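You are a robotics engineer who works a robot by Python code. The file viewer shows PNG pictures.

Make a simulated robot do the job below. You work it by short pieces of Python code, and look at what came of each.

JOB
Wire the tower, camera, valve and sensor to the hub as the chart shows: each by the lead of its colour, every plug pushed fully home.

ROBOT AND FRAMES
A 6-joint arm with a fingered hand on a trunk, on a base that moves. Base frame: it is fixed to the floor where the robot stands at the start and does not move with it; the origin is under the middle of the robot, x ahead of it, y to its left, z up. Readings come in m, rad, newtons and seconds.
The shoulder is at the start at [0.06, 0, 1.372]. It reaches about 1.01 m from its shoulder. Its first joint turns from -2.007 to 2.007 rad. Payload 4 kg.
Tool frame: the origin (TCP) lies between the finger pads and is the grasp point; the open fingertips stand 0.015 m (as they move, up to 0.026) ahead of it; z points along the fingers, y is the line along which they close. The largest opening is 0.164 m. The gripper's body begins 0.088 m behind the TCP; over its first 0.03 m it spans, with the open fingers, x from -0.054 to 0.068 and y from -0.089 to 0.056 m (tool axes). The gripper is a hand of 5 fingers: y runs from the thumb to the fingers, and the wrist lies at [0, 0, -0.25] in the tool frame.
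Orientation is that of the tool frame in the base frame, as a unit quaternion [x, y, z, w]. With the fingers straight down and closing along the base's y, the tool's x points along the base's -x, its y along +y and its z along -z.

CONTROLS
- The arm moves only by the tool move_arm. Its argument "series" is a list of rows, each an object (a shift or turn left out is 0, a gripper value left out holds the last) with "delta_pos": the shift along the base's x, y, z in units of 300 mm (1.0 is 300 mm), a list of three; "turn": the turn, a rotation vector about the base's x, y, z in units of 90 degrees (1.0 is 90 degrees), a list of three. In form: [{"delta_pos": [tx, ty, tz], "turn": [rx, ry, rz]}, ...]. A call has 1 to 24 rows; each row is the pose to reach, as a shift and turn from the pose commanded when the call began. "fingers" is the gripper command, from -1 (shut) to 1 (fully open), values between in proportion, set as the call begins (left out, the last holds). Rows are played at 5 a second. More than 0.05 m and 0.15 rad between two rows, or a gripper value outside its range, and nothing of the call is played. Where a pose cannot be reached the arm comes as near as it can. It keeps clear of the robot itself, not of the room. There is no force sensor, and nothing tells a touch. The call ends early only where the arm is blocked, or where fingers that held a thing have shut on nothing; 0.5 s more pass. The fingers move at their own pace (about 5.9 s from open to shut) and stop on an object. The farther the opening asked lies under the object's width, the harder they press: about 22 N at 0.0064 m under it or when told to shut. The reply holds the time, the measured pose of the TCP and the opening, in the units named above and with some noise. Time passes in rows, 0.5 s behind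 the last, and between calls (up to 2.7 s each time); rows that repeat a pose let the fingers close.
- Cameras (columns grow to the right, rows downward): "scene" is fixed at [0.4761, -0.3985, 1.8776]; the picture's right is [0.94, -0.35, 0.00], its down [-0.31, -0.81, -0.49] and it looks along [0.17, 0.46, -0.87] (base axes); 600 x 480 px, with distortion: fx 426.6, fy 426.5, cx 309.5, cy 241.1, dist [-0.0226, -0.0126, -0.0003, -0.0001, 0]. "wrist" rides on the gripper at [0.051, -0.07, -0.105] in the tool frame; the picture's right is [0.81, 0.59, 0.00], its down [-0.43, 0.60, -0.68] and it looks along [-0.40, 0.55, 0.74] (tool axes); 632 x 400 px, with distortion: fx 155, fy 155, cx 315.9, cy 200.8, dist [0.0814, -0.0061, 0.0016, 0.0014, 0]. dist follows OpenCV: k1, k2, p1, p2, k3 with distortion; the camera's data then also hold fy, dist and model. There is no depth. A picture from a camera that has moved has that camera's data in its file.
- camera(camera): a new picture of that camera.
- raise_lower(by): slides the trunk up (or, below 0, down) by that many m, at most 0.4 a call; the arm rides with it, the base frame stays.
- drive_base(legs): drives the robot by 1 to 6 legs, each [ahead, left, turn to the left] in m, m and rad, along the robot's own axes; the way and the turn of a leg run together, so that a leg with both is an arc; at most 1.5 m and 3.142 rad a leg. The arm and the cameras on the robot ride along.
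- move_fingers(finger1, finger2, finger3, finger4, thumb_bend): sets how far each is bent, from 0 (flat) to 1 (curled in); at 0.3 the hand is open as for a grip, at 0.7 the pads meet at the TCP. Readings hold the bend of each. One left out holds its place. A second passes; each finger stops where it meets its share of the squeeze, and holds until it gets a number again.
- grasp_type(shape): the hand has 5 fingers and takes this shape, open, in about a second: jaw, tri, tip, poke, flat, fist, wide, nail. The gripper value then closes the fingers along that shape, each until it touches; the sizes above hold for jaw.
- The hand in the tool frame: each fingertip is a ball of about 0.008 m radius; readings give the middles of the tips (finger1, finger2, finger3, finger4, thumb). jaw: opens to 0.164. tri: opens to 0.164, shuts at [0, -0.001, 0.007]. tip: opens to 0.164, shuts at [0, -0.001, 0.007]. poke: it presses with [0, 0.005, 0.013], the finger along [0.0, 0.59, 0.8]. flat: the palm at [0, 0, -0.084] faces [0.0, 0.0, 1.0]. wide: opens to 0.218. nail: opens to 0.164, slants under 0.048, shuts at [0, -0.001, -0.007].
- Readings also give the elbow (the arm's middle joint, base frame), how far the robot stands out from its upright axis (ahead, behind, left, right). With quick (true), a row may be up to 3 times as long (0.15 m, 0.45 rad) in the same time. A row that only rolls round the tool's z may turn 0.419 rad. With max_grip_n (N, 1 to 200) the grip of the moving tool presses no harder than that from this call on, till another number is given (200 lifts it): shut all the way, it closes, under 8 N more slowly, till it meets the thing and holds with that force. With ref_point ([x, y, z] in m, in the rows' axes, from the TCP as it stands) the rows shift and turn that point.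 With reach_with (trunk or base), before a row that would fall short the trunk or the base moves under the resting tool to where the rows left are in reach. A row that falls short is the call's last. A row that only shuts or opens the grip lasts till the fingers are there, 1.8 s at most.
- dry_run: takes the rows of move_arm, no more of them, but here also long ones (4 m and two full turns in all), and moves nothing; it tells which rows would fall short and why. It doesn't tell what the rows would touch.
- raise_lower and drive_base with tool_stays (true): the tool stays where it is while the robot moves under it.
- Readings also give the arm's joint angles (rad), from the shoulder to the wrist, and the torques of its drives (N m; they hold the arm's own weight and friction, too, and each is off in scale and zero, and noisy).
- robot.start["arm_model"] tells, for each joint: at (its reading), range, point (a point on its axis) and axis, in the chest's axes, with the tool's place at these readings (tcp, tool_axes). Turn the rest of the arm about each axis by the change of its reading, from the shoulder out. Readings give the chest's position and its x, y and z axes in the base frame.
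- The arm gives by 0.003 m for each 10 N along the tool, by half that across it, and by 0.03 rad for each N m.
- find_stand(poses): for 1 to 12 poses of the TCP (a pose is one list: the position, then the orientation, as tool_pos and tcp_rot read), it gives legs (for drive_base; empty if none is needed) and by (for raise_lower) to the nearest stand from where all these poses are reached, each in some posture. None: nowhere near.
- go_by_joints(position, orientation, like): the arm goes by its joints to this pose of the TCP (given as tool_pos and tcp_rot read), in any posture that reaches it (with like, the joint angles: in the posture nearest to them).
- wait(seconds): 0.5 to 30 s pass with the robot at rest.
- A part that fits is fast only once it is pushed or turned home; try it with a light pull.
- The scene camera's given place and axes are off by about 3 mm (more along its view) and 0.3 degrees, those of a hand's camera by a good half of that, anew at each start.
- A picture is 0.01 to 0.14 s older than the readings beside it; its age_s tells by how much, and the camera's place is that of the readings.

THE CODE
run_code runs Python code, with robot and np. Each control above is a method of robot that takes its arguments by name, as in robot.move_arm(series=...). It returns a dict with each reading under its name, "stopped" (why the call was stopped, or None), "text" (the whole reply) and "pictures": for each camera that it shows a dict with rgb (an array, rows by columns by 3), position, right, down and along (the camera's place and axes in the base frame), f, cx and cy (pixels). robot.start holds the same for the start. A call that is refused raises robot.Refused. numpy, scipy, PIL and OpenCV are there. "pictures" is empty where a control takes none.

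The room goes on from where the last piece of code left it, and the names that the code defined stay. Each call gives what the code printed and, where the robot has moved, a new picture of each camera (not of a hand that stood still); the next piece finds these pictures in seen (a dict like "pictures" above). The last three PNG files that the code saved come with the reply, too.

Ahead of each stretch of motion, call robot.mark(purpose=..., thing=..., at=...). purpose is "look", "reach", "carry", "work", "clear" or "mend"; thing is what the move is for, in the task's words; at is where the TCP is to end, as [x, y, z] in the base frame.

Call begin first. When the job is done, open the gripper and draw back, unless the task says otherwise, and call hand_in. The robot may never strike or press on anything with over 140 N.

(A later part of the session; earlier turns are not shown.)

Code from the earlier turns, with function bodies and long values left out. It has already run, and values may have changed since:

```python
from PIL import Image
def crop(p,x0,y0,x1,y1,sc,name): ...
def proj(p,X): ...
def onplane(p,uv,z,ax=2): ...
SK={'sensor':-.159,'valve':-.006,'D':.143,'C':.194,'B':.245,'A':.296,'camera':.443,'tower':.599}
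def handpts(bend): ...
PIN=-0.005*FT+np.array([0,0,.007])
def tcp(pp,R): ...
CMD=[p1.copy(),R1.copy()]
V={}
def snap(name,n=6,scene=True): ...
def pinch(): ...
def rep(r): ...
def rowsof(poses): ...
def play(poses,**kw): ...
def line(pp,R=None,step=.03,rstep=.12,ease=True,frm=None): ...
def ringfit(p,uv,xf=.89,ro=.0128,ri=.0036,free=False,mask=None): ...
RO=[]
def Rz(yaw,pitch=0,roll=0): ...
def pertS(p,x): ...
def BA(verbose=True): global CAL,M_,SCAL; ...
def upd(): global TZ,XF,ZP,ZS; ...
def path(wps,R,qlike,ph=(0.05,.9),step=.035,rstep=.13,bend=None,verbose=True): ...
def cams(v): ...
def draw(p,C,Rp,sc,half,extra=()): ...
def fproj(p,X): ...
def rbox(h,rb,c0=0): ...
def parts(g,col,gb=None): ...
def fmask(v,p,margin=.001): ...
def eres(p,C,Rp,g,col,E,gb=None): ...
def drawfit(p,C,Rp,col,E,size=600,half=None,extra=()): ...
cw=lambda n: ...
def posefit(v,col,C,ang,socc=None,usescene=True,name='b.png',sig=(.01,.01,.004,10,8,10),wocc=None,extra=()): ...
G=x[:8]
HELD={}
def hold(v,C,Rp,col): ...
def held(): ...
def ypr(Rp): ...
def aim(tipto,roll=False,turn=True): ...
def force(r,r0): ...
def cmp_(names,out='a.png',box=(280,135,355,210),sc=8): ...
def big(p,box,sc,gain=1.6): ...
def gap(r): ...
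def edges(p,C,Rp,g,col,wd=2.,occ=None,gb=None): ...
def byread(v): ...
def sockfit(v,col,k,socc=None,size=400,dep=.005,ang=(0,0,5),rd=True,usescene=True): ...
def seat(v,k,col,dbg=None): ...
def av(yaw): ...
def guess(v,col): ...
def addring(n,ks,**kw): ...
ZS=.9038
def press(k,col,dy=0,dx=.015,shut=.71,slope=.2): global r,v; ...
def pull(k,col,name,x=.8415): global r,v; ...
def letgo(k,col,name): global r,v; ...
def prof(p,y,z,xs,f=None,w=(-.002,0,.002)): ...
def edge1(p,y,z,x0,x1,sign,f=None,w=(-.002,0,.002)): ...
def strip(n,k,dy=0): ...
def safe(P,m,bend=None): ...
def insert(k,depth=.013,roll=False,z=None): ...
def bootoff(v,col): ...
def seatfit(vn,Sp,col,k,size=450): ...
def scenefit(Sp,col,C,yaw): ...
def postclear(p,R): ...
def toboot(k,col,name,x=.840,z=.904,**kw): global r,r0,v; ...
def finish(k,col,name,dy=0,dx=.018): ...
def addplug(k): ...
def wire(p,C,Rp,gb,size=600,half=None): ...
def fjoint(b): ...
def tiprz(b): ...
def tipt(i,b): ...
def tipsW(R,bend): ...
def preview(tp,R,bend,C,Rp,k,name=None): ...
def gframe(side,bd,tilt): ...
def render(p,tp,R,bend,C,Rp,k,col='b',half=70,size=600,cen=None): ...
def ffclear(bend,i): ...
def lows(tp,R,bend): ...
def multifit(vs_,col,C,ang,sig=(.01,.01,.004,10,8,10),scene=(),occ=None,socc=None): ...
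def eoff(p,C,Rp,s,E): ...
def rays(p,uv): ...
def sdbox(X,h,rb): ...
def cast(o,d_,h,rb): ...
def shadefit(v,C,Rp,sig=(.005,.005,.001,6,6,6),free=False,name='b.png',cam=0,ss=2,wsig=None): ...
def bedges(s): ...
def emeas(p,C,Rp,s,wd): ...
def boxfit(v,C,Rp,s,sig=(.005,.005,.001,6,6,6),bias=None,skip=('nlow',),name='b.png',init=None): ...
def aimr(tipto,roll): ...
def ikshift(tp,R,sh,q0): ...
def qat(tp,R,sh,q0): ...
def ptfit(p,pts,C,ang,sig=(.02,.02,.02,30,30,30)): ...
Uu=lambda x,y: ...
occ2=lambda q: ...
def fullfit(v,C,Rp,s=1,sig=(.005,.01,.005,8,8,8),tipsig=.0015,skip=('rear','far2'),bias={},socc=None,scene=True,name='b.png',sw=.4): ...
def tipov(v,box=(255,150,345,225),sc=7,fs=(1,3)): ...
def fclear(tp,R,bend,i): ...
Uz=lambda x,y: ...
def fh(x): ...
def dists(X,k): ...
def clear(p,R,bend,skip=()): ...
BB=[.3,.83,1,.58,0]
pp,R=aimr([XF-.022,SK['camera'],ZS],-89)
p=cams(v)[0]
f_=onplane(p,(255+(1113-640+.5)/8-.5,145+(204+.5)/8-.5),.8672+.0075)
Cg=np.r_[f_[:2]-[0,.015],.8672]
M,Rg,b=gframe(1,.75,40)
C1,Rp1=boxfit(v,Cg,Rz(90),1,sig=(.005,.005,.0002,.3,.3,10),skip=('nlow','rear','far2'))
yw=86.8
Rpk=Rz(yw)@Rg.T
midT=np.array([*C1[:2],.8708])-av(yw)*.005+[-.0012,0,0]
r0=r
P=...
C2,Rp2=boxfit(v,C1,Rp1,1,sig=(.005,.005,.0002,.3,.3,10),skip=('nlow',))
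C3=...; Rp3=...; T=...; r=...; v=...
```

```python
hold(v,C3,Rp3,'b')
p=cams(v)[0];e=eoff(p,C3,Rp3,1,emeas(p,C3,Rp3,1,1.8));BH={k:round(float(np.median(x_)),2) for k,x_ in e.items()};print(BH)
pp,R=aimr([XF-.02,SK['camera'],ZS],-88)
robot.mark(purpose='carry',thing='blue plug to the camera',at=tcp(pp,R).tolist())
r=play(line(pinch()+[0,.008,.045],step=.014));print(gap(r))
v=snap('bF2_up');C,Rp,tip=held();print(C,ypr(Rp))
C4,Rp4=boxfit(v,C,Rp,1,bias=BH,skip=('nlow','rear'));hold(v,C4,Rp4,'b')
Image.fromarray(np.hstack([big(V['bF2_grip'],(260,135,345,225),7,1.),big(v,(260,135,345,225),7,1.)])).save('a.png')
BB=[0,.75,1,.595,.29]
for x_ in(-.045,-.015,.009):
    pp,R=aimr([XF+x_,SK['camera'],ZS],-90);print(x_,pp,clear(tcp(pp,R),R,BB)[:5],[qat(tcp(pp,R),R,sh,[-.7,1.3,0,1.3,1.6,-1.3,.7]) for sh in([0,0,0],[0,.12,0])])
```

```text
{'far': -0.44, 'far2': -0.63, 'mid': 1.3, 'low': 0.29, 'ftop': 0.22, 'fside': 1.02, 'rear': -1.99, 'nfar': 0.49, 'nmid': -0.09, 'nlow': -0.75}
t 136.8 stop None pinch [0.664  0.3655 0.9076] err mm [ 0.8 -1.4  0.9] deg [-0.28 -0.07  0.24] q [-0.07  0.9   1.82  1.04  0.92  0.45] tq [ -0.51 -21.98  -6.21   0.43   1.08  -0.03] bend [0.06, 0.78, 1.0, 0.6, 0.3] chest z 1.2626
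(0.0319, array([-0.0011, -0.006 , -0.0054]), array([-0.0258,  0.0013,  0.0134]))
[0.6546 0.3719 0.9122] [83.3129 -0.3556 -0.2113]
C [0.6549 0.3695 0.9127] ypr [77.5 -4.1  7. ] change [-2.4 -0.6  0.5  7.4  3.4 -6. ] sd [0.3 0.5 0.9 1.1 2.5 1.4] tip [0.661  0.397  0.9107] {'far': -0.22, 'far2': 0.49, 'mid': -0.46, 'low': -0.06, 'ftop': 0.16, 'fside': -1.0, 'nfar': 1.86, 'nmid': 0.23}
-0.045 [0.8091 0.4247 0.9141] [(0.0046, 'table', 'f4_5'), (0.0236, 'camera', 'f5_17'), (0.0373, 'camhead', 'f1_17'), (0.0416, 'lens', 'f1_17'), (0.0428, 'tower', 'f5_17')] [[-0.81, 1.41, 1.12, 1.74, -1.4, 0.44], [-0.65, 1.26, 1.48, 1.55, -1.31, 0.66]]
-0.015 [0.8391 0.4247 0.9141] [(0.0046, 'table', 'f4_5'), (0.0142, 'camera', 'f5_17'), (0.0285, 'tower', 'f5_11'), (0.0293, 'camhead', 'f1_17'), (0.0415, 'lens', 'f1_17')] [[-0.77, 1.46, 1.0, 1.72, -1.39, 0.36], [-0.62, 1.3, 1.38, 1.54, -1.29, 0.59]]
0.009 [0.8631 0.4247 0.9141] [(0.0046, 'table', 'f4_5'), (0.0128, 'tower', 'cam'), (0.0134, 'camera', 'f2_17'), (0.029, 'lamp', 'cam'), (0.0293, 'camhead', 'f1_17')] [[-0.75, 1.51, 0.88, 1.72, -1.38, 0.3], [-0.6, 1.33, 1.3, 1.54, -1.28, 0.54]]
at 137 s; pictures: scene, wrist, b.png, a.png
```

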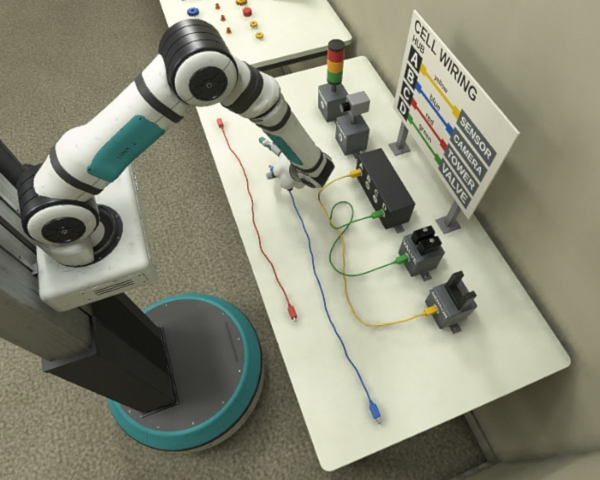

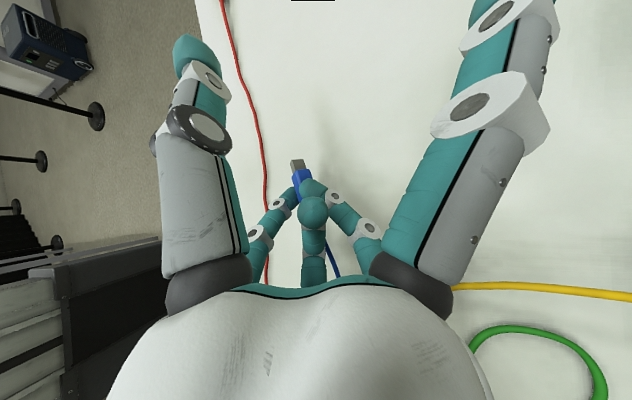

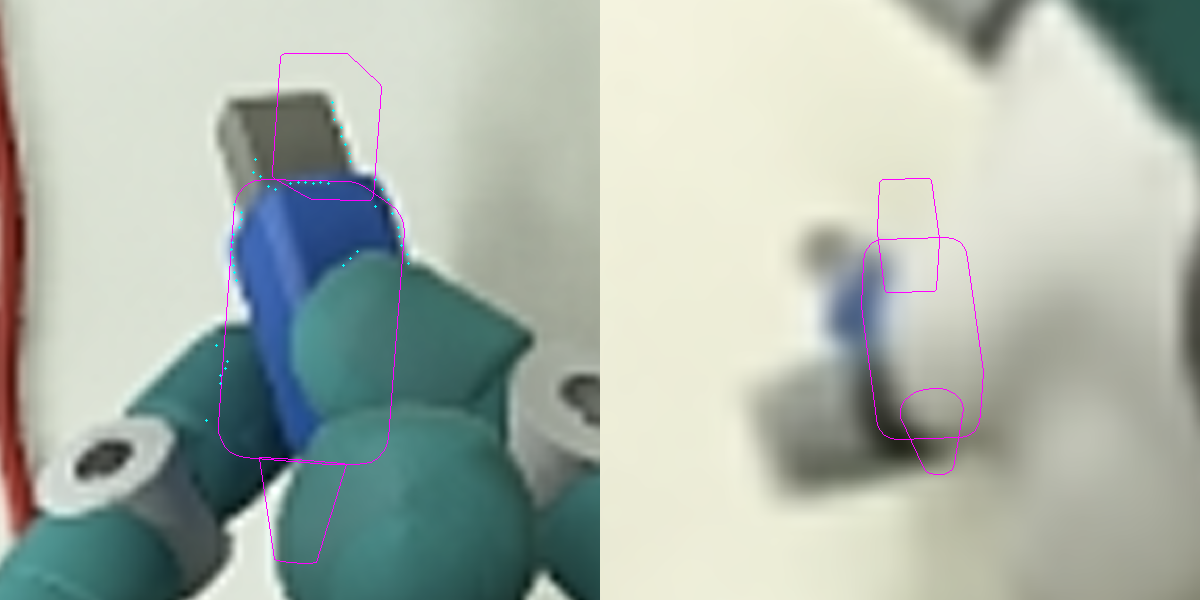

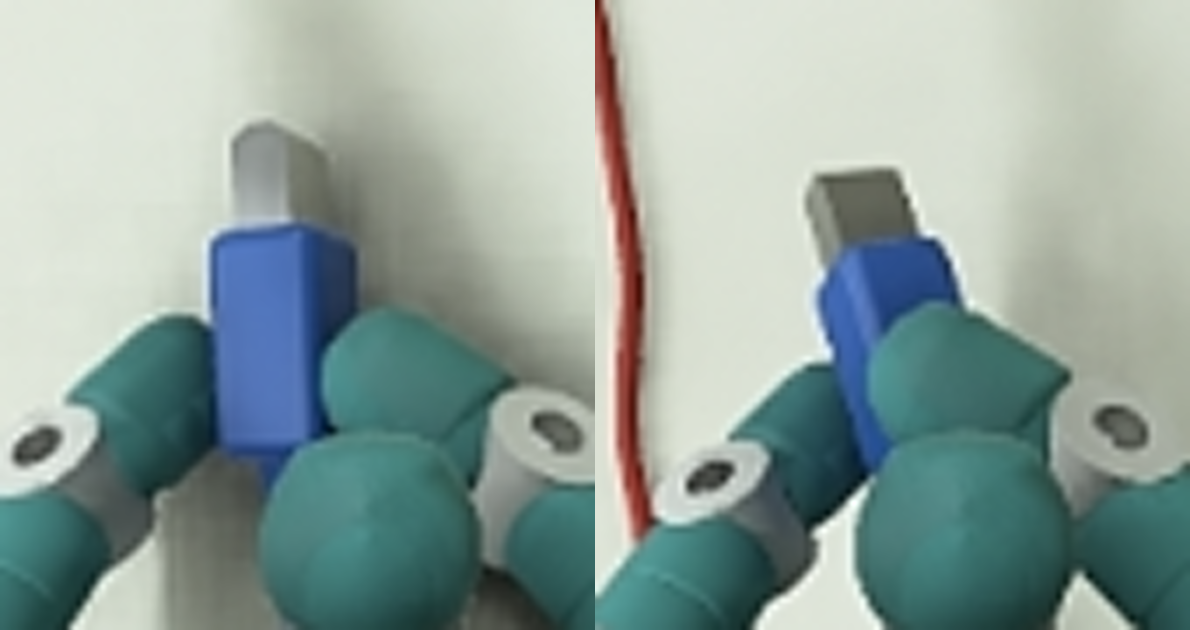

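```python
v=snap('bF2_up2',n=10);p,S=cams(v)
Image.fromarray(np.hstack([big(V['bF2_up'],(265,150,335,225),9,1.2),tipov(v,(265,150,335,225),9)])).save('a.png')
pts=[([.0265,-.004,.0056],Uu(819,176)),([.0265,-.004,-.0056],Uu(899,168)),([.0265,.004,.0056],Uu(806,205)),([.0143,-.0073,.0073],Uu(853,244)),([.0143,-.0073,-.0073],Uu(940,238)),([.0143,.0073,.0073],Uu(817,292))]
C5,Rp5=ptfit(p,pts,np.array([.652,.368,.912]),[105,-15,-40])
C8,Rp8=fullfit(v,C5,Rp5,scene=False,tipsig=.0007,skip=('rear','far2','low'))
crop(v['S'],250,150,310,210,14,'c.png')
```

```text
[  0.6539   0.3712   0.9027 103.1216  -3.3167 -36.7425] [ 1.3 -0.1 -0.9  0.4  0.1 -0.1 -0.8  0.4  0.7 -0.8 -0.5  0.2]
C [0.6567 0.3696 0.9076] ypr [103.6   0.2 -35.8] change [-2.5 -4.7  2.3  0.9 -3.1 -1.7] sd [0.3 0.7 0.4 0.9 1.6 2.4] tip [0.6501 0.3971 0.9076] {'far': 0.03, 'mid': -0.19, 'ftop': -0.46, 'fside': 0.14, 'nfar': 0.13, 'nmid': 0.35, 'nlow': -0.59} tips [[-7.0, -15.2, 8.8], [-0.7, 16.0, 6.9]]
at 137 s; pictures: a.png, b.png, c.png
```

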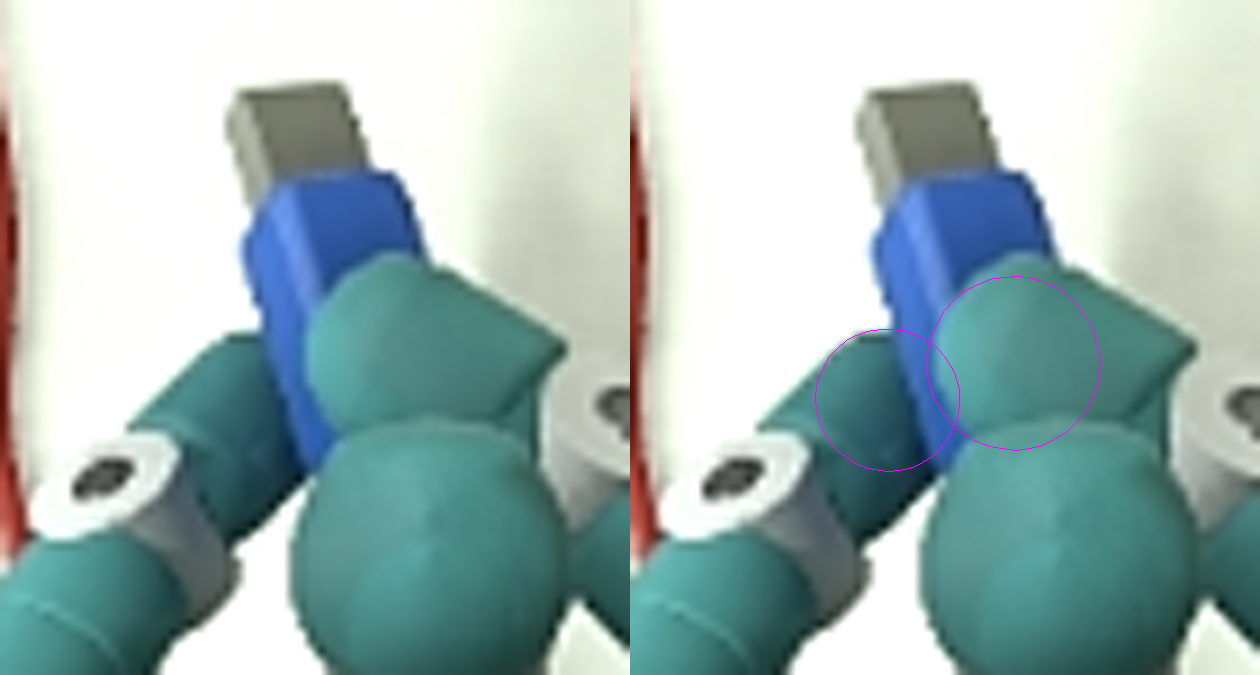

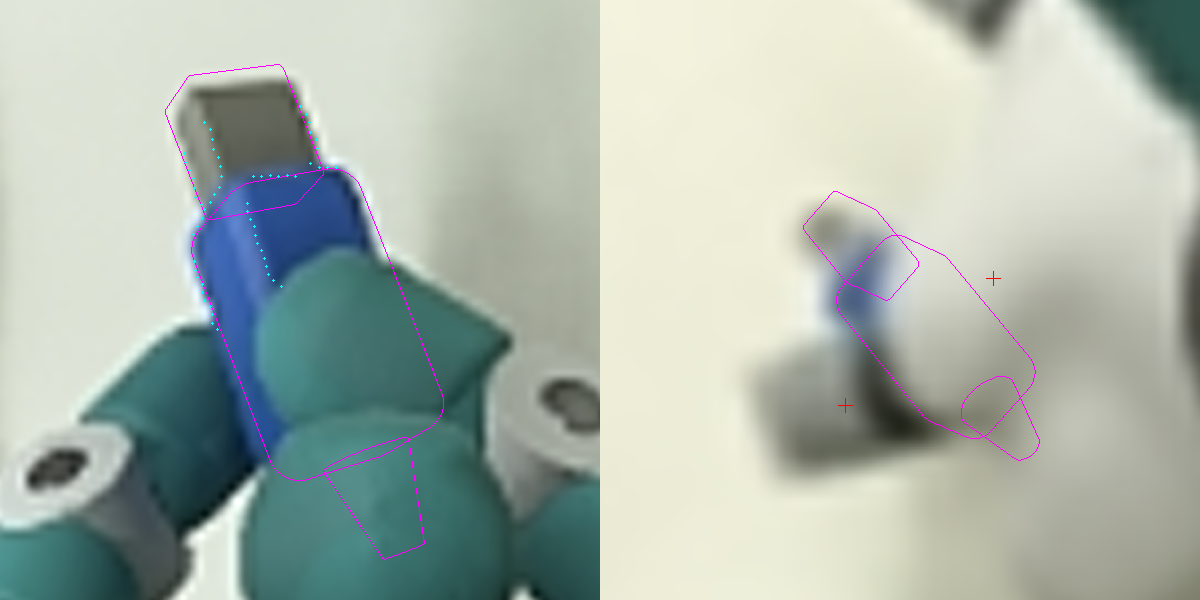

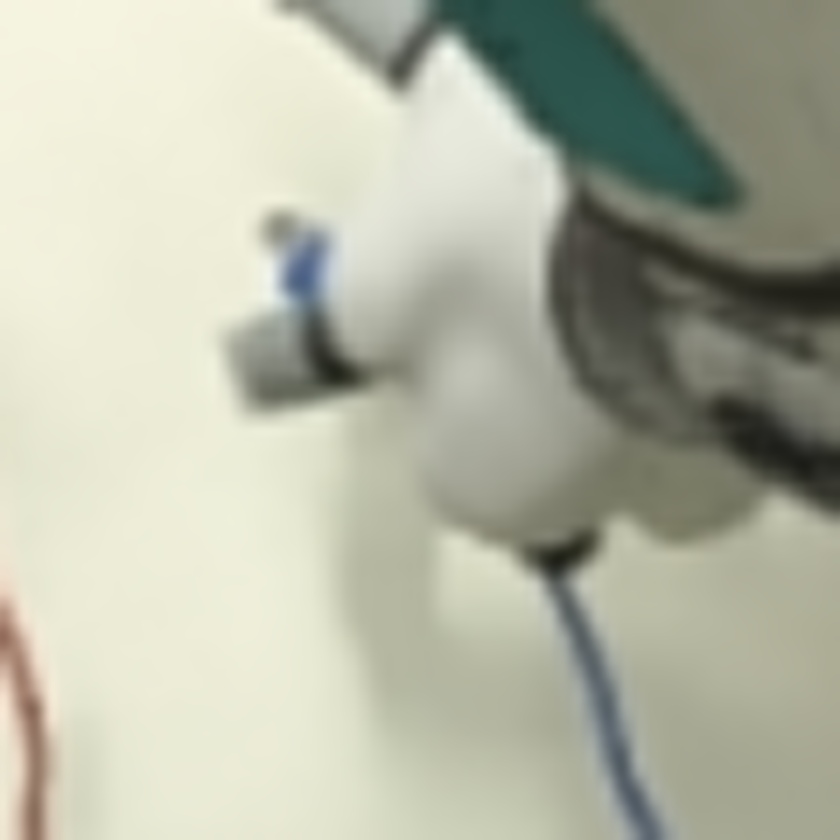

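```python
hold(v,np.array([.6558,.370,.906]),Rz(102,-2,-36),'b')
BB=[0,.78,1,.6,.29]
for ro in(-95,-90,-85):
    for x_ in(-.015,.009):
        pp,R=aimr([XF+x_,SK['camera'],ZS],ro);print(ro,x_,clear(tcp(pp,R),R,BB)[:4],(tcp(pp,R)+R@tipt(4,.29)).round(3),(tcp(pp,R)+R@tipt(0,0)).round(3))
print(qat(tcp(pp,R),R,[0,0,0],[-.7,1.3,0,1.3,1.6,-1,1.2]),R[:,2])
pp,R=aimr([XF+.009,SK['camera'],ZS],-90)
for f1 in(0,.2,.3,.5,.6,.65,.7): print('f1',f1,fclear(tcp(pp,R),R,[f1,.78,1,.6,0],0)[:2],'thumb',fclear(tcp(pp,R),R,[0,.78,1,.6,f1],4)[:2])
```

```text
-95 -0.015 [(0.0121, 'camera', 'f5_17'), (0.0129, 'lens', 'f1_17'), (0.0199, 'table', 'f4_11'), (0.0319, 'tower', 'f5_11')] [0.899 0.49  0.941] [0.859 0.411 1.031]
-95 0.009 [(-0.005, 'lens', 'f1_16'), (0.0102, 'camhead', 'f1_17'), (0.0108, 'camera', 'f4_17'), (0.0199, 'table', 'f4_11')] [0.923 0.49  0.941] [0.883 0.411 1.031]
-90 -0.015 [(0.0087, 'camera', 'f5_17'), (0.0175, 'lens', 'f1_17'), (0.0235, 'table', 'f4_11'), (0.0347, 'camhead', 'f1_17')] [0.899 0.486 0.946] [0.859 0.4   1.029]
-90 0.009 [(0.0016, 'lens', 'f1_15'), (0.0087, 'camera', 'f5_17'), (0.0114, 'camhead', 'f1_17'), (0.0235, 'table', 'f4_11')] [0.923 0.486 0.946] [0.883 0.4   1.029]
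-85 -0.015 [(0.0051, 'camera', 'f5_17'), (0.0244, 'lens', 'f1_16'), (0.0272, 'table', 'f4_11'), (0.0377, 'camhead', 'f1_17')] [0.899 0.482 0.951] [0.859 0.389 1.026]
-85 0.009 [(0.0051, 'camera', 'f5_17'), (0.0085, 'lens', 'f1_11'), (0.0173, 'camhead', 'f1_17'), (0.0272, 'table', 'f4_11')] [0.923 0.482 0.951] [0.883 0.389 1.026]
[-0.7, 1.23, 1.3, 1.67, -1.02, 1.33] [ 0.7264 -0.4997 -0.4719]
f1 0 [(-0.001, 'lens', 15), (0.0114, 'camhead', 17)] thumb [(0.0185, 'tower', 11), (0.0287, 'lamp', 10)]
f1 0.2 [(-0.0025, 'lens', 14), (0.0089, 'camhead', 17)] thumb [(0.0199, 'camera', 17), (0.0237, 'tower', 8)]
f1 0.3 [(0.003, 'lens', 14), (0.0079, 'camhead', 17)] thumb [(0.0075, 'camera', 17), (0.032, 'tower', 8)]
f1 0.5 [(0.005, 'camera', 17), (0.0192, 'lens', 10)] thumb [(-0.019, 'camera', 17), (0.0195, 'post', 17)]
f1 0.6 [(0.0059, 'camera', 17), (0.0313, 'lens', 8)] thumb [(-0.005, 'camera', 17), (0.0249, 'post', 17)]
f1 0.65 [(0.009, 'camera', 17), (0.0368, 'lens', 5)] thumb [(0.002, 'camera', 17), (0.031, 'post', 17)]
f1 0.7 [(0.012, 'camera', 17), (0.0411, 'post', 17)] thumb [(0.0089, 'camera', 17), (0.038, 'post', 17)]
at 137 s; pictures: none, as the robot has not moved
```

```python
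pp,R=aimr([XF-.032,SK['camera'],ZS],-88);print(pp)
P=path([[.69,.47,.922],[.74,.445,.918],[.78,.421,.913],pp],R,[-.7,1.23,0,1.3,1.67,-1.02,1.33],ph=(0.15,.85),bend=BB,step=.025,verbose=False)
safe(P,.005,BB)
print([(np.round(p_+R_@HELD['C'],3).tolist(),ypr(R_@HELD['R']).round(0).tolist()) for p_,R_ in P[::3]])
print(robot.dry_run(series=rowsof(P[:24]))['text']);assert len(P)<=24
r=play(P);print(gap(r))
v=snap('cam_pre',n=10)
Image.fromarray(np.hstack([big(V['bF2_up2'],(255,95,345,225),6,1.2),big(v,(255,95,345,225),6,1.2)])).save('a.png')
crop(v['S'],290,85,370,165,11,'c.png')
```

```text
[0.8175 0.4254 0.9102]
22 rows; end [-0.76  1.2   1.41  1.67 -1.08  1.38] min clear (0.0074, 'camera', 'f5_17') (0.025, 'table', 'f4_11')
clearance (0.0074, 'camera', 'f5_17')
[([0.656, 0.384, 0.908], [104.0, -2.0, -37.0]), ([0.662, 0.441, 0.915], [108.0, -4.0, -40.0]), ([0.678, 0.473, 0.918], [92.0, -17.0, -46.0]), ([0.698, 0.472, 0.915], [70.0, -25.0, -56.0]), ([0.727, 0.458, 0.912], [47.0, -26.0, -69.0]), ([0.753, 0.442, 0.909], [25.0, -20.0, -82.0]), ([0.779, 0.426, 0.906], [7.0, -8.0, -89.0]), ([0.824, 0.429, 0.904], [0.0, -0.0, -88.0])]
every row is in reach
fingertips at the last pose, as now bent (base frame): [[0.843, 0.395, 1.026], [0.817, 0.438, 0.921], [0.794, 0.459, 0.954], [0.822, 0.437, 0.89], [0.884, 0.489, 0.951]]
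t 141.7 stop None pinch [0.8175 0.4254 0.9102] err mm [ 0.1 -1.6 -0.4] deg [-0.08 -0.12 -0.29] q [-0.76  1.19  1.41  1.66 -1.09  1.39] tq [ -0.33 -26.27  -7.17  -0.68  -0.97   0.08] bend [0.06, 0.79, 1.0, 0.6, 0.3] chest z 1.2614
(0.0306, array([-0.0025, -0.008 , -0.0069]), array([-0.0245,  0.0019,  0.012 ]))
at 142 s; pictures: scene, wrist, a.png, c.png
```

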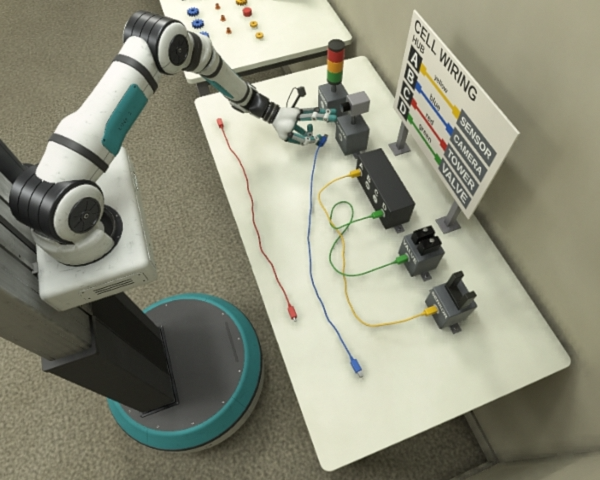

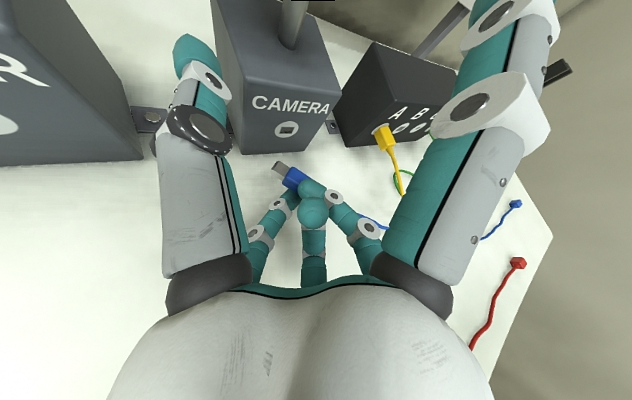

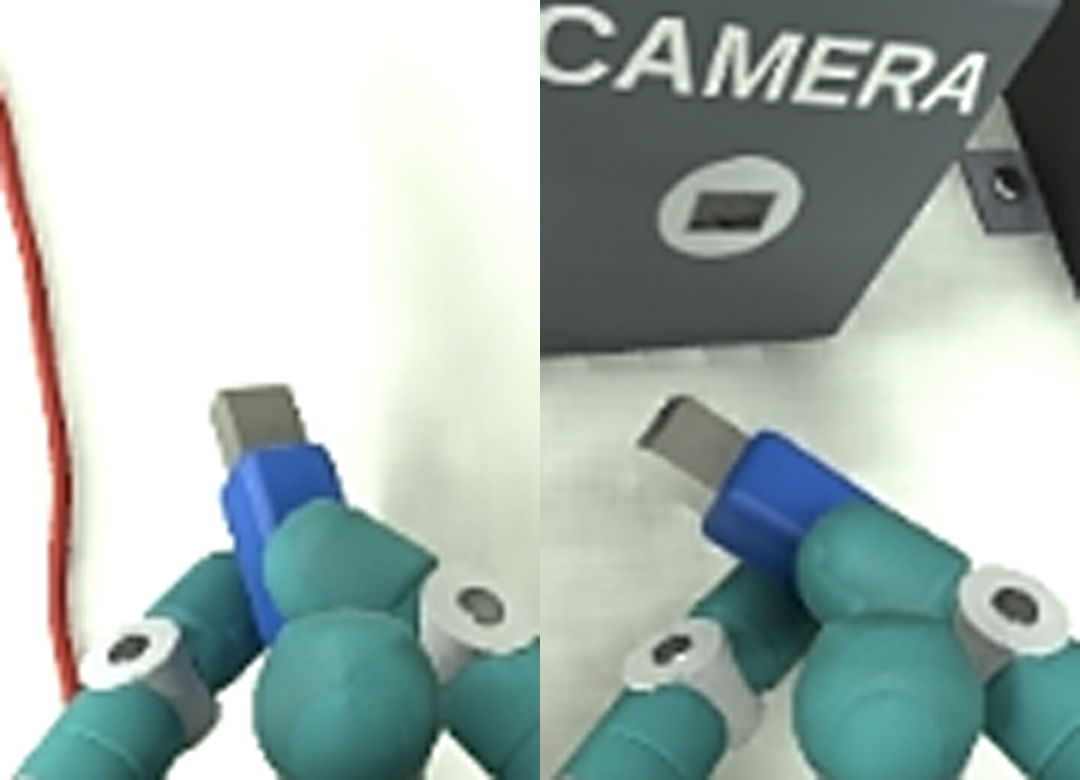

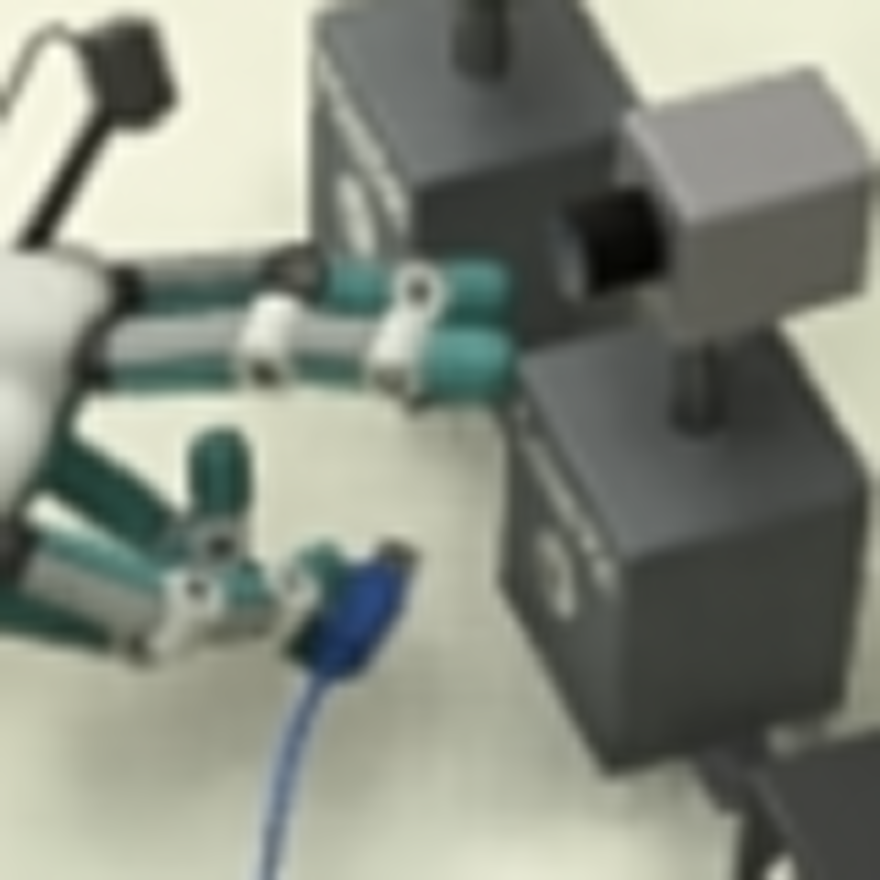

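```python
p,S=cams(v)
u,x,e=ringfit(p,proj(p,[XF,SK['camera'],ZS])[0],xf=XF,ro=.0123,ri=.0058);print('ring',x,e);RO.append(('cam_pre','camera',u))
Uu=lambda x,y:(255+(x-540+.5)/6-.5,95+(y+.5)/6-.5)
pts=[([.0265,-.004,.0056],Uu(645,448)),([.0265,-.004,-.0056],Uu(688,397)),([.0143,-.0073,.0073],Uu(718,495)),([.0143,-.0073,-.0073],Uu(765,430)),([.0143,.0073,.0073],Uu(702,530))]
C5,Rp5=ptfit(p,pts,np.array([.824,.433,.905]),[45,0,-88],sig=(.004,.004,.002,30,30,30))
C8,Rp8=fullfit(v,C5,Rp5,tipsig=.0007,skip=('rear','far2','nfar'),scene=False)
P_,N=handpts([0,.79,1,.6,.29]);X=P_[:,:3]@CMD[1].T+CMD[0]
print({n:((X[N.index(n)]-C8)@Rp8*1e3).round(0).tolist() for n in('f2_5','f2_11','f2_17','f4_5','f4_11','f4_17','f3_5','f5_17')})
for i,b_ in((1,.75),(3,.6),(3,.55),(3,.5)): print(i,b_,((CMD[0]+CMD[1]@tipt(i,b_)-C8)@Rp8*1e3).round(1))
CN=onplane(S,(356,366),ZP);print(CN)
Image.fromarray(np.hstack([big(V['bF_h2']['S'],(365,405,395,437),16,1.),big(v['S'],(342,351,372,383),16,1.),big(v,(500,188,532,220),16,1.)])).save('a.png')
```

```text
ring [0.4278 0.9038 0.0122 0.0067 0.0726] 14.172606661479573
[  0.8272   0.4333   0.9039  40.0399  -4.7881 -93.4557] [ 0.3  0.2  0.1 -0.3 -0.6  0.4  0.7 -1.2 -0.4  0.9]
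C [0.8275 0.4335 0.9055] ypr [ 42.4  -4.6 -88.7] change [ 0.3 -1.5 -0.1  4.6 -2.3 -0.2] sd [0.2 0.7 0.4 0.8 1.3 1.9] tip [0.8483 0.4525 0.9032] {'far': 0.02, 'mid': -0.15, 'low': 0.83, 'ftop': 0.06, 'fside': -0.03, 'nmid': 0.2, 'nlow': -0.32} tips [[-5.6, -15.0, 13.2], [-1.9, 14.7, 6.4]]
{'f2_5': [-59.0, -34.0, 37.0], 'f2_11': [-32.0, -21.0, 18.0], 'f2_17': [-7.0, -12.0, 13.0], 'f4_5': [12.0, 4.0, 73.0], 'f4_11': [13.0, 11.0, 39.0], 'f4_17': [8.0, 10.0, 12.0], 'f3_5': [-41.0, 1.0, 57.0], 'f5_17': [70.0, -48.0, 3.0]}
1 0.75 [-11.1 -10.4   5.6]
3 0.6 [ 7.6 10.  12.2]
3 0.55 [14.1 16.4 16.8]
3 0.5 [20.7 22.8 21.4]
[ 0.6569 -0.2104  0.8664]
at 142 s; pictures: b.png, a.png
```

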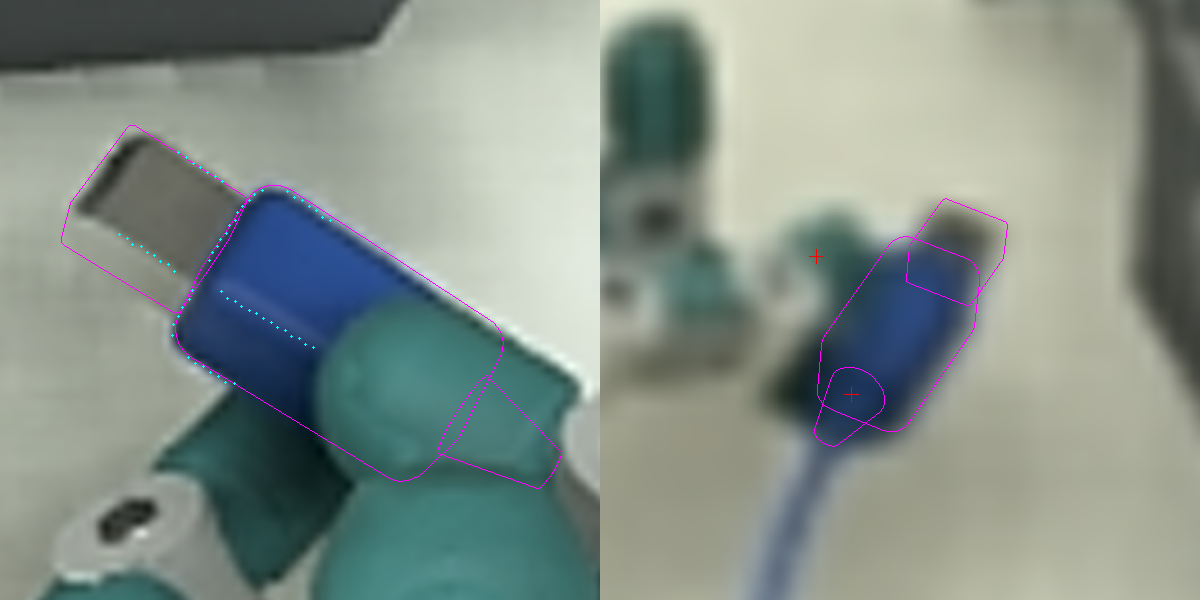

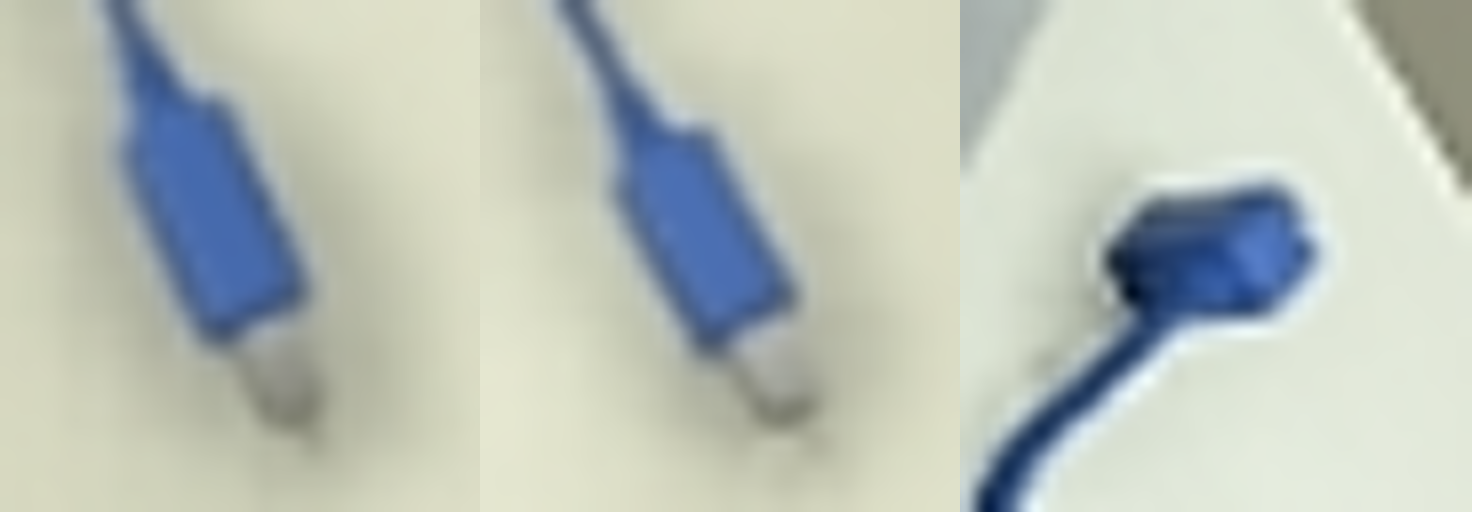

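```python
hold(v,C8,Rp8,'b');BB=[0,.79,1,.6,.29];FT=np.array(r['fingertips'])
for ro,pi in((-45,0),(-55,0),(-55,-15),(-65,-20),(-75,-25),(-90,-35)):
    Rp=Rz(55,pi,ro);R=Rp@HELD['R'].T;C=np.array([.74,.45,0]);tp=C-R@HELD['C']
    zb,zn,_=[(X@Rp.T)[:,2].min() for X in parts(G,'b')];zf=(FT@R.T+tp)[:,2]-.008
    P_,N=handpts(BB);z=(P_[:,:3]@R.T+tp)[:,2]-P_[:,3]
    print(ro,pi,'body',round(zb,4),'nose',round(zn,4),'tips',zf.round(4),N[z.argmin()],R[:,2].round(2),qat(tp+[0,0,.88],R,[0,0,0],[-.7,1.2,0,1.4,1.6,-.8,1.4]))
```

```text
-45 0 body -0.01 nose -0.0067 tips [ 0.0509  0.0119  0.0556 -0.0138  0.0323] f4_17 [ 0.4  -0.01 -0.92] [-0.58, 0.86, 1.81, 2.06, -0.27, 1.01]
-55 0 body -0.0099 nose -0.0064 tips [ 0.0691  0.0118  0.0551 -0.0163  0.0377] f4_17 [ 0.53 -0.1  -0.84] [-0.66, 0.88, 1.84, 1.62, -0.42, 1.47]
-55 -15 body -0.0127 nose -0.0134 tips [ 0.0727  0.0126  0.0562 -0.0156  0.0165] f4_17 [ 0.4  -0.29 -0.87] [-0.69, 0.95, 1.64, 2.21, -0.63, 0.79]
-65 -20 body -0.0132 nose -0.0151 tips [ 0.0875  0.0119  0.0534 -0.0173  0.0127] f4_17 [ 0.49 -0.4  -0.77] [-0.76, 1.0, 1.6, 2.05, -0.79, 0.89]
-75 -25 body -0.0134 nose -0.0165 tips [ 0.0982  0.0106  0.0486 -0.0185  0.0072] f4_17 [ 0.58 -0.48 -0.66] [-0.82, 1.07, 1.57, 1.93, -0.93, 0.94]
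-90 -35 body -0.0138 nose -0.0193 tips [ 0.1035  0.0075  0.0378 -0.0189 -0.0082] f4_11 [ 0.69 -0.55 -0.46] [-0.88, 1.18, 1.5, 1.78, -1.14, 0.89]
at 142 s; pictures: none, as the robot has not moved
```

```python
Rp=Rz(62,-3,-46);R=Rp@HELD['R'].T;C=np.array([.735,.455,0]);tp=C-R@HELD['C'];tp[2]+=.8584+.0042-((FT@R.T+tp)[:,2]-.008).min();pp=tp+R@PIN;print(tp+R@HELD['C'])
robot.mark(purpose='mend',thing='blue plug that swung in the fingers: lay it down to grip anew',at=tp.tolist())
P=path([[.775,.43,.908],pp+[.004,-.002,.014],pp],R,[-.58,.86,0,1.81,2.06,-.27,1.01],ph=(.15,.85),bend=BB,step=.02)
safe(P,.004,BB);r0=r
print(robot.dry_run(series=rowsof(P[:24]))['text'])
```

```text
[0.735  0.455  0.8766]
[0.804 0.426 0.91 ] yaw -13 pitch 13 [-0.77  1.17  1.45  1.67 -1.08  1.38] (0.0161, 'camera', 'f5_17') 0.0241
[0.791 0.428 0.909] yaw -12 pitch 7 [-0.77  1.11  1.52  1.71 -1.    1.33] (0.0261, 'camera', 'f5_17') 0.0257
[0.781 0.429 0.909] yaw -11 pitch 1 [-0.75  1.05  1.57  1.77 -0.89  1.26] (0.0338, 'camera', 'f5_17') 0.0279
[0.773 0.43  0.908] yaw -9 pitch -5 [-0.73  0.99  1.63  1.83 -0.78  1.18] (0.0416, 'camera', 'f5_17') 0.0285
[0.763 0.432 0.906] yaw -7 pitch -10 [-0.7   0.94  1.68  1.89 -0.66  1.1 ] (0.0494, 'lens', 'f1_17') 0.0288
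[0.752 0.435 0.903] yaw -4 pitch -15 [-0.67  0.89  1.73  1.96 -0.54  1.02] (0.0566, 'lens', 'f1_17') 0.0285
[0.742 0.438 0.899] yaw -0 pitch -19 [-0.63  0.85  1.78  2.03 -0.41  0.93] (0.0545, 'camera', 'f1_17') 0.0272
[0.734 0.441 0.893] yaw 4 pitch -21 [-0.59  0.84  1.82  2.1  -0.28  0.84] (0.0531, 'camera', 'f1_17') 0.0236
[0.731 0.443 0.88 ] yaw 4 pitch -22 [-0.59  0.86  1.8   2.11 -0.27  0.84] (0.0545, 'camera', 'f1_17') 0.0111
9 rows; end [-0.59  0.86  1.8   2.11 -0.27  0.84] min clear (0.0161, 'camera', 'f5_17') (0.0111, 'table', 'f4_17')
clearance (0.0096, 'camera', 'f5_17')
every row is in reach
fingertips at the last pose, as now bent (base frame): [[0.821, 0.385, 0.939], [0.734, 0.45, 0.896], [0.733, 0.447, 0.94], [0.721, 0.46, 0.871], [0.801, 0.508, 0.913]]
at 142 s; pictures: scene, wrist
```

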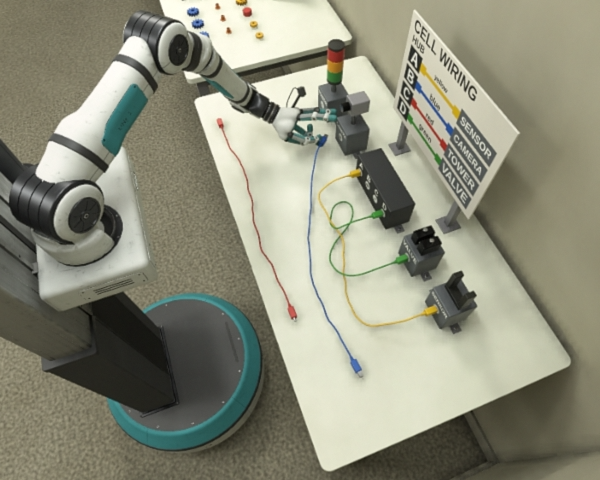

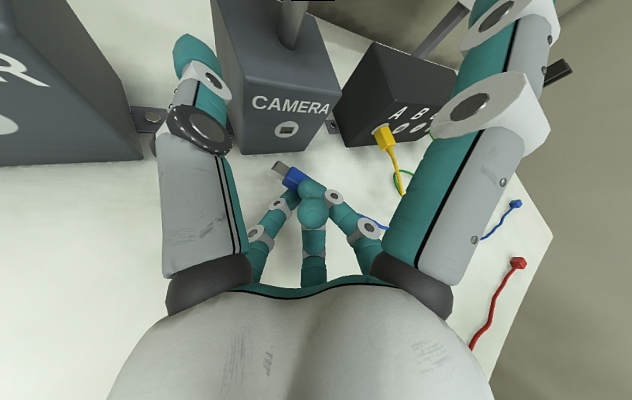

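```python
P=path([[.775,.43,.908],pp+[.006,-.002,.02],pp+[0,0,.009]],R,[-.58,.86,0,1.81,2.06,-.27,1.01],ph=(.15,.9),bend=BB,step=.016,verbose=False)+[(tp+[0,0,d_],R) for d_ in(.004,.001,0)]
r=play(safe(P,.004,BB));print(gap(r))
v=snap('bF_set');C,Rp,_=held()
C8,Rp8=fullfit(v,C,Rp,tipsig=.0007,skip=('rear','far2','nfar'),scene=False)
```

```text
9 rows; end [-0.59  0.84  1.81  2.15 -0.28  0.8 ] min clear (0.0137, 'camera', 'f5_17') (0.0201, 'table', 'f4_17')
clearance (0.009, 'camera', 'f5_17')
t 144.5 stop None pinch [0.7307 0.4426 0.8805] err mm [ 0.  -0.1  0.4] deg [ 0.12  0.   -0.24] q [-0.59  0.86  1.81  2.1  -0.27  0.85] tq [ -0.45 -22.13  -7.18  -0.01  -0.13  -0.08] bend [0.06, 0.79, 1.0, 0.6, 0.3] chest z 1.2624
(0.0306, array([-0.0025, -0.008 , -0.0069]), array([-0.0245,  0.0019,  0.012 ]))
C [0.7351 0.4548 0.8764] ypr [ 60.7  -0.7 -43.2] change [-0.1  0.1 -0.3  2.9 -0.7 -2.6] sd [0.2 0.7 0.4 0.9 1.6 1.8] tip [0.7489 0.4795 0.876 ] {'far': -0.06, 'mid': -0.2, 'low': 1.27, 'ftop': -0.09, 'fside': 0.08, 'nmid': 0.65, 'nlow': -0.15} tips [[-4.6, -14.6, 14.2], [-2.4, 14.8, 5.9]]
at 144 s; pictures: scene, wrist, b.png
```

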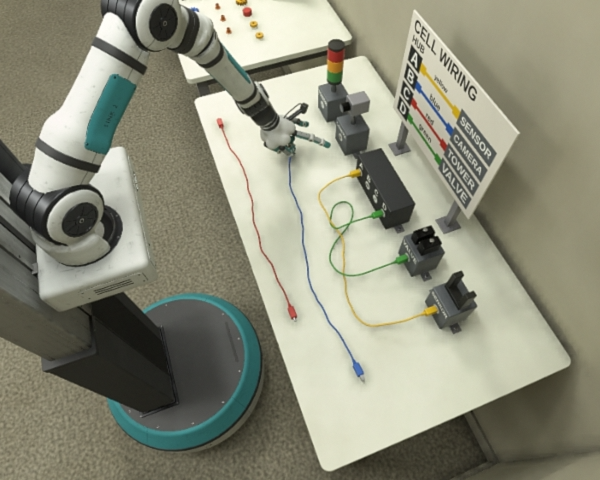

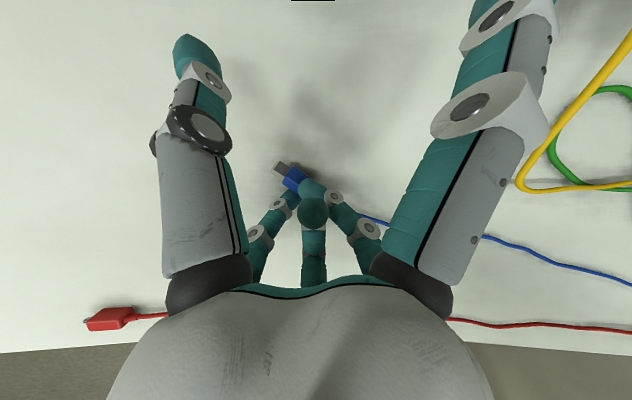

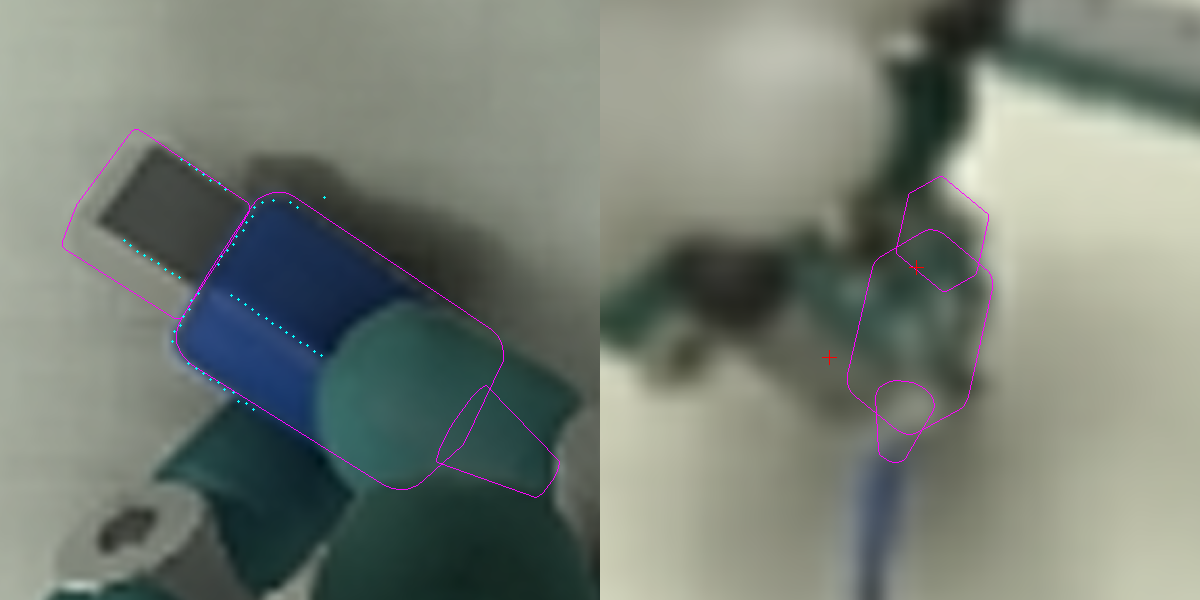

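```python
r=robot.move_fingers(finger4=.56,thumb_bend=0);rep(r);print(gap(r))
v=snap('bF_rel');Image.fromarray(np.hstack([big(V['bF_set'],(255,140,345,225),7,1.5),big(v,(255,140,345,225),7,1.5)])).save('a.png')
```

```text
t 145.8 stop None pinch [0.7307 0.4426 0.8805] err mm [-0.2  0.4  0.3] deg [ 0.1  -0.01 -0.14] q [-0.6   0.86  1.81  2.1  -0.27  0.85] tq [ -0.11 -22.58  -7.17  -0.18   0.05   0.02] bend [0.06, 0.77, 1.0, 0.56, 0.22] chest z 1.2624
(0.0339, array([-0.0042, -0.0025, -0.0031]), array([-0.0352, -0.0078,  0.0095]))
at 146 s; pictures: scene, wrist, a.png
```

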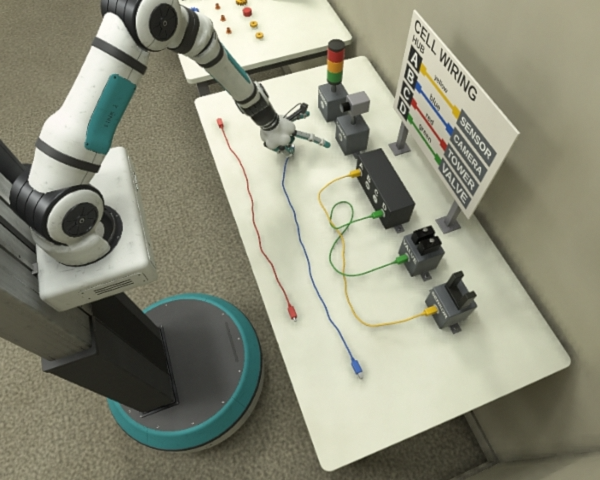

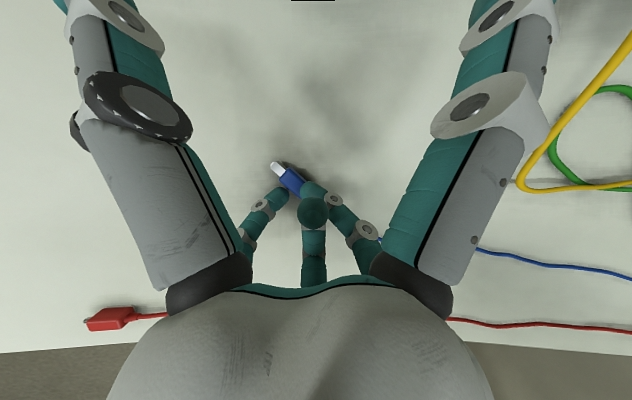

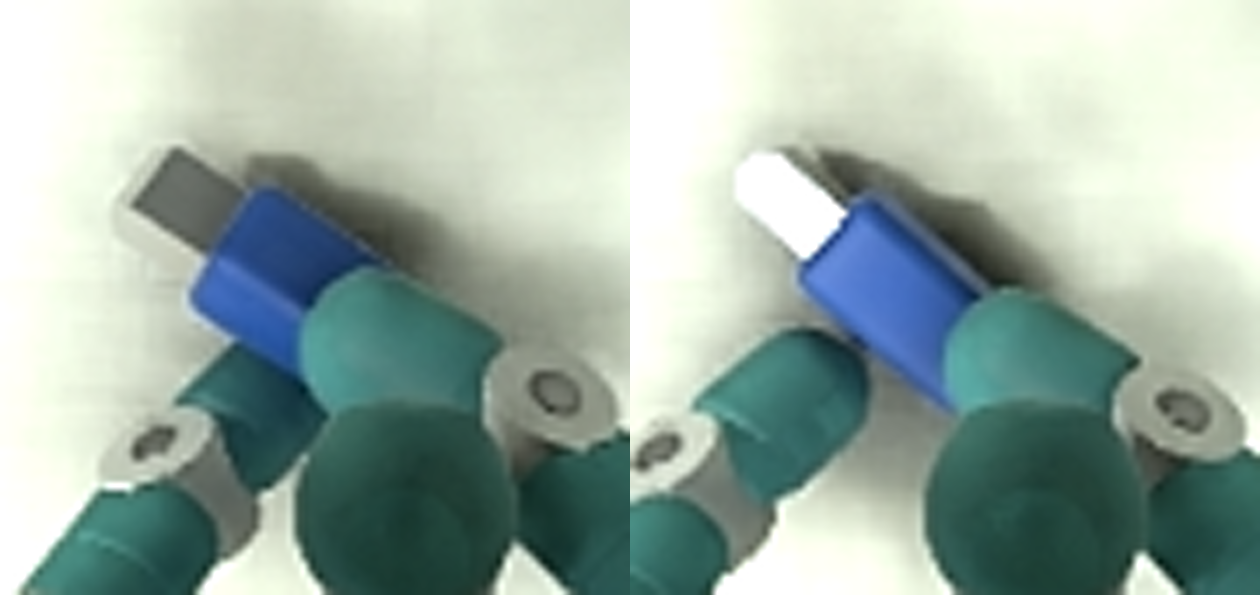

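```python
p,S=cams(v);Uu=lambda x,y:(255+(x-630+.5)/7-.5,140+(y+.5)/7-.5)
f_=onplane(p,Uu(830,230),.8672+.0075);t_=onplane(p,Uu(748,160),.8672+.0055);yw=np.degrees(np.arctan2(*(t_-f_)[[1,0]]));Cg=np.r_[(f_-av(yw)*.015)[:2],.8672];print(Cg,yw)
C1,Rp1=boxfit(v,Cg,Rz(yw),1,sig=(.005,.005,.0002,.3,.3,10),skip=('nlow','rear','low','fside'))
FT=np.array(r['fingertips']);T=FT@CMD[1].T+CMD[0];print('tips in plug frame',((T-C1)@Rp1*1e3).round(1))
Image.fromarray(tipov(v)).save('a.png')
```

```text
[0.7342 0.4587 0.8672] 54.49486930830276
C [0.7333 0.4599 0.8672] ypr [53.1  0.   0.1] change [ 0.5  1.4  0.   0.1 -0.  -1.4] sd [0.2 0.2 0.2 0.3 0.3 0.5] tip [0.7503 0.4825 0.8672] {'far': 0.51, 'far2': 0.15, 'mid': -1.89, 'ftop': 0.03, 'nfar': 0.2, 'nmid': -0.08}
tips in plug frame [[  -6.5 -115.    71.5]
 [ -11.2   -4.8   24.1]
 [ -11.7   -7.5   73.5]
 [   3.6   19.4    5.4]
 [  98.3  -22.7   70.3]]
at 146 s; pictures: b.png, a.png
```

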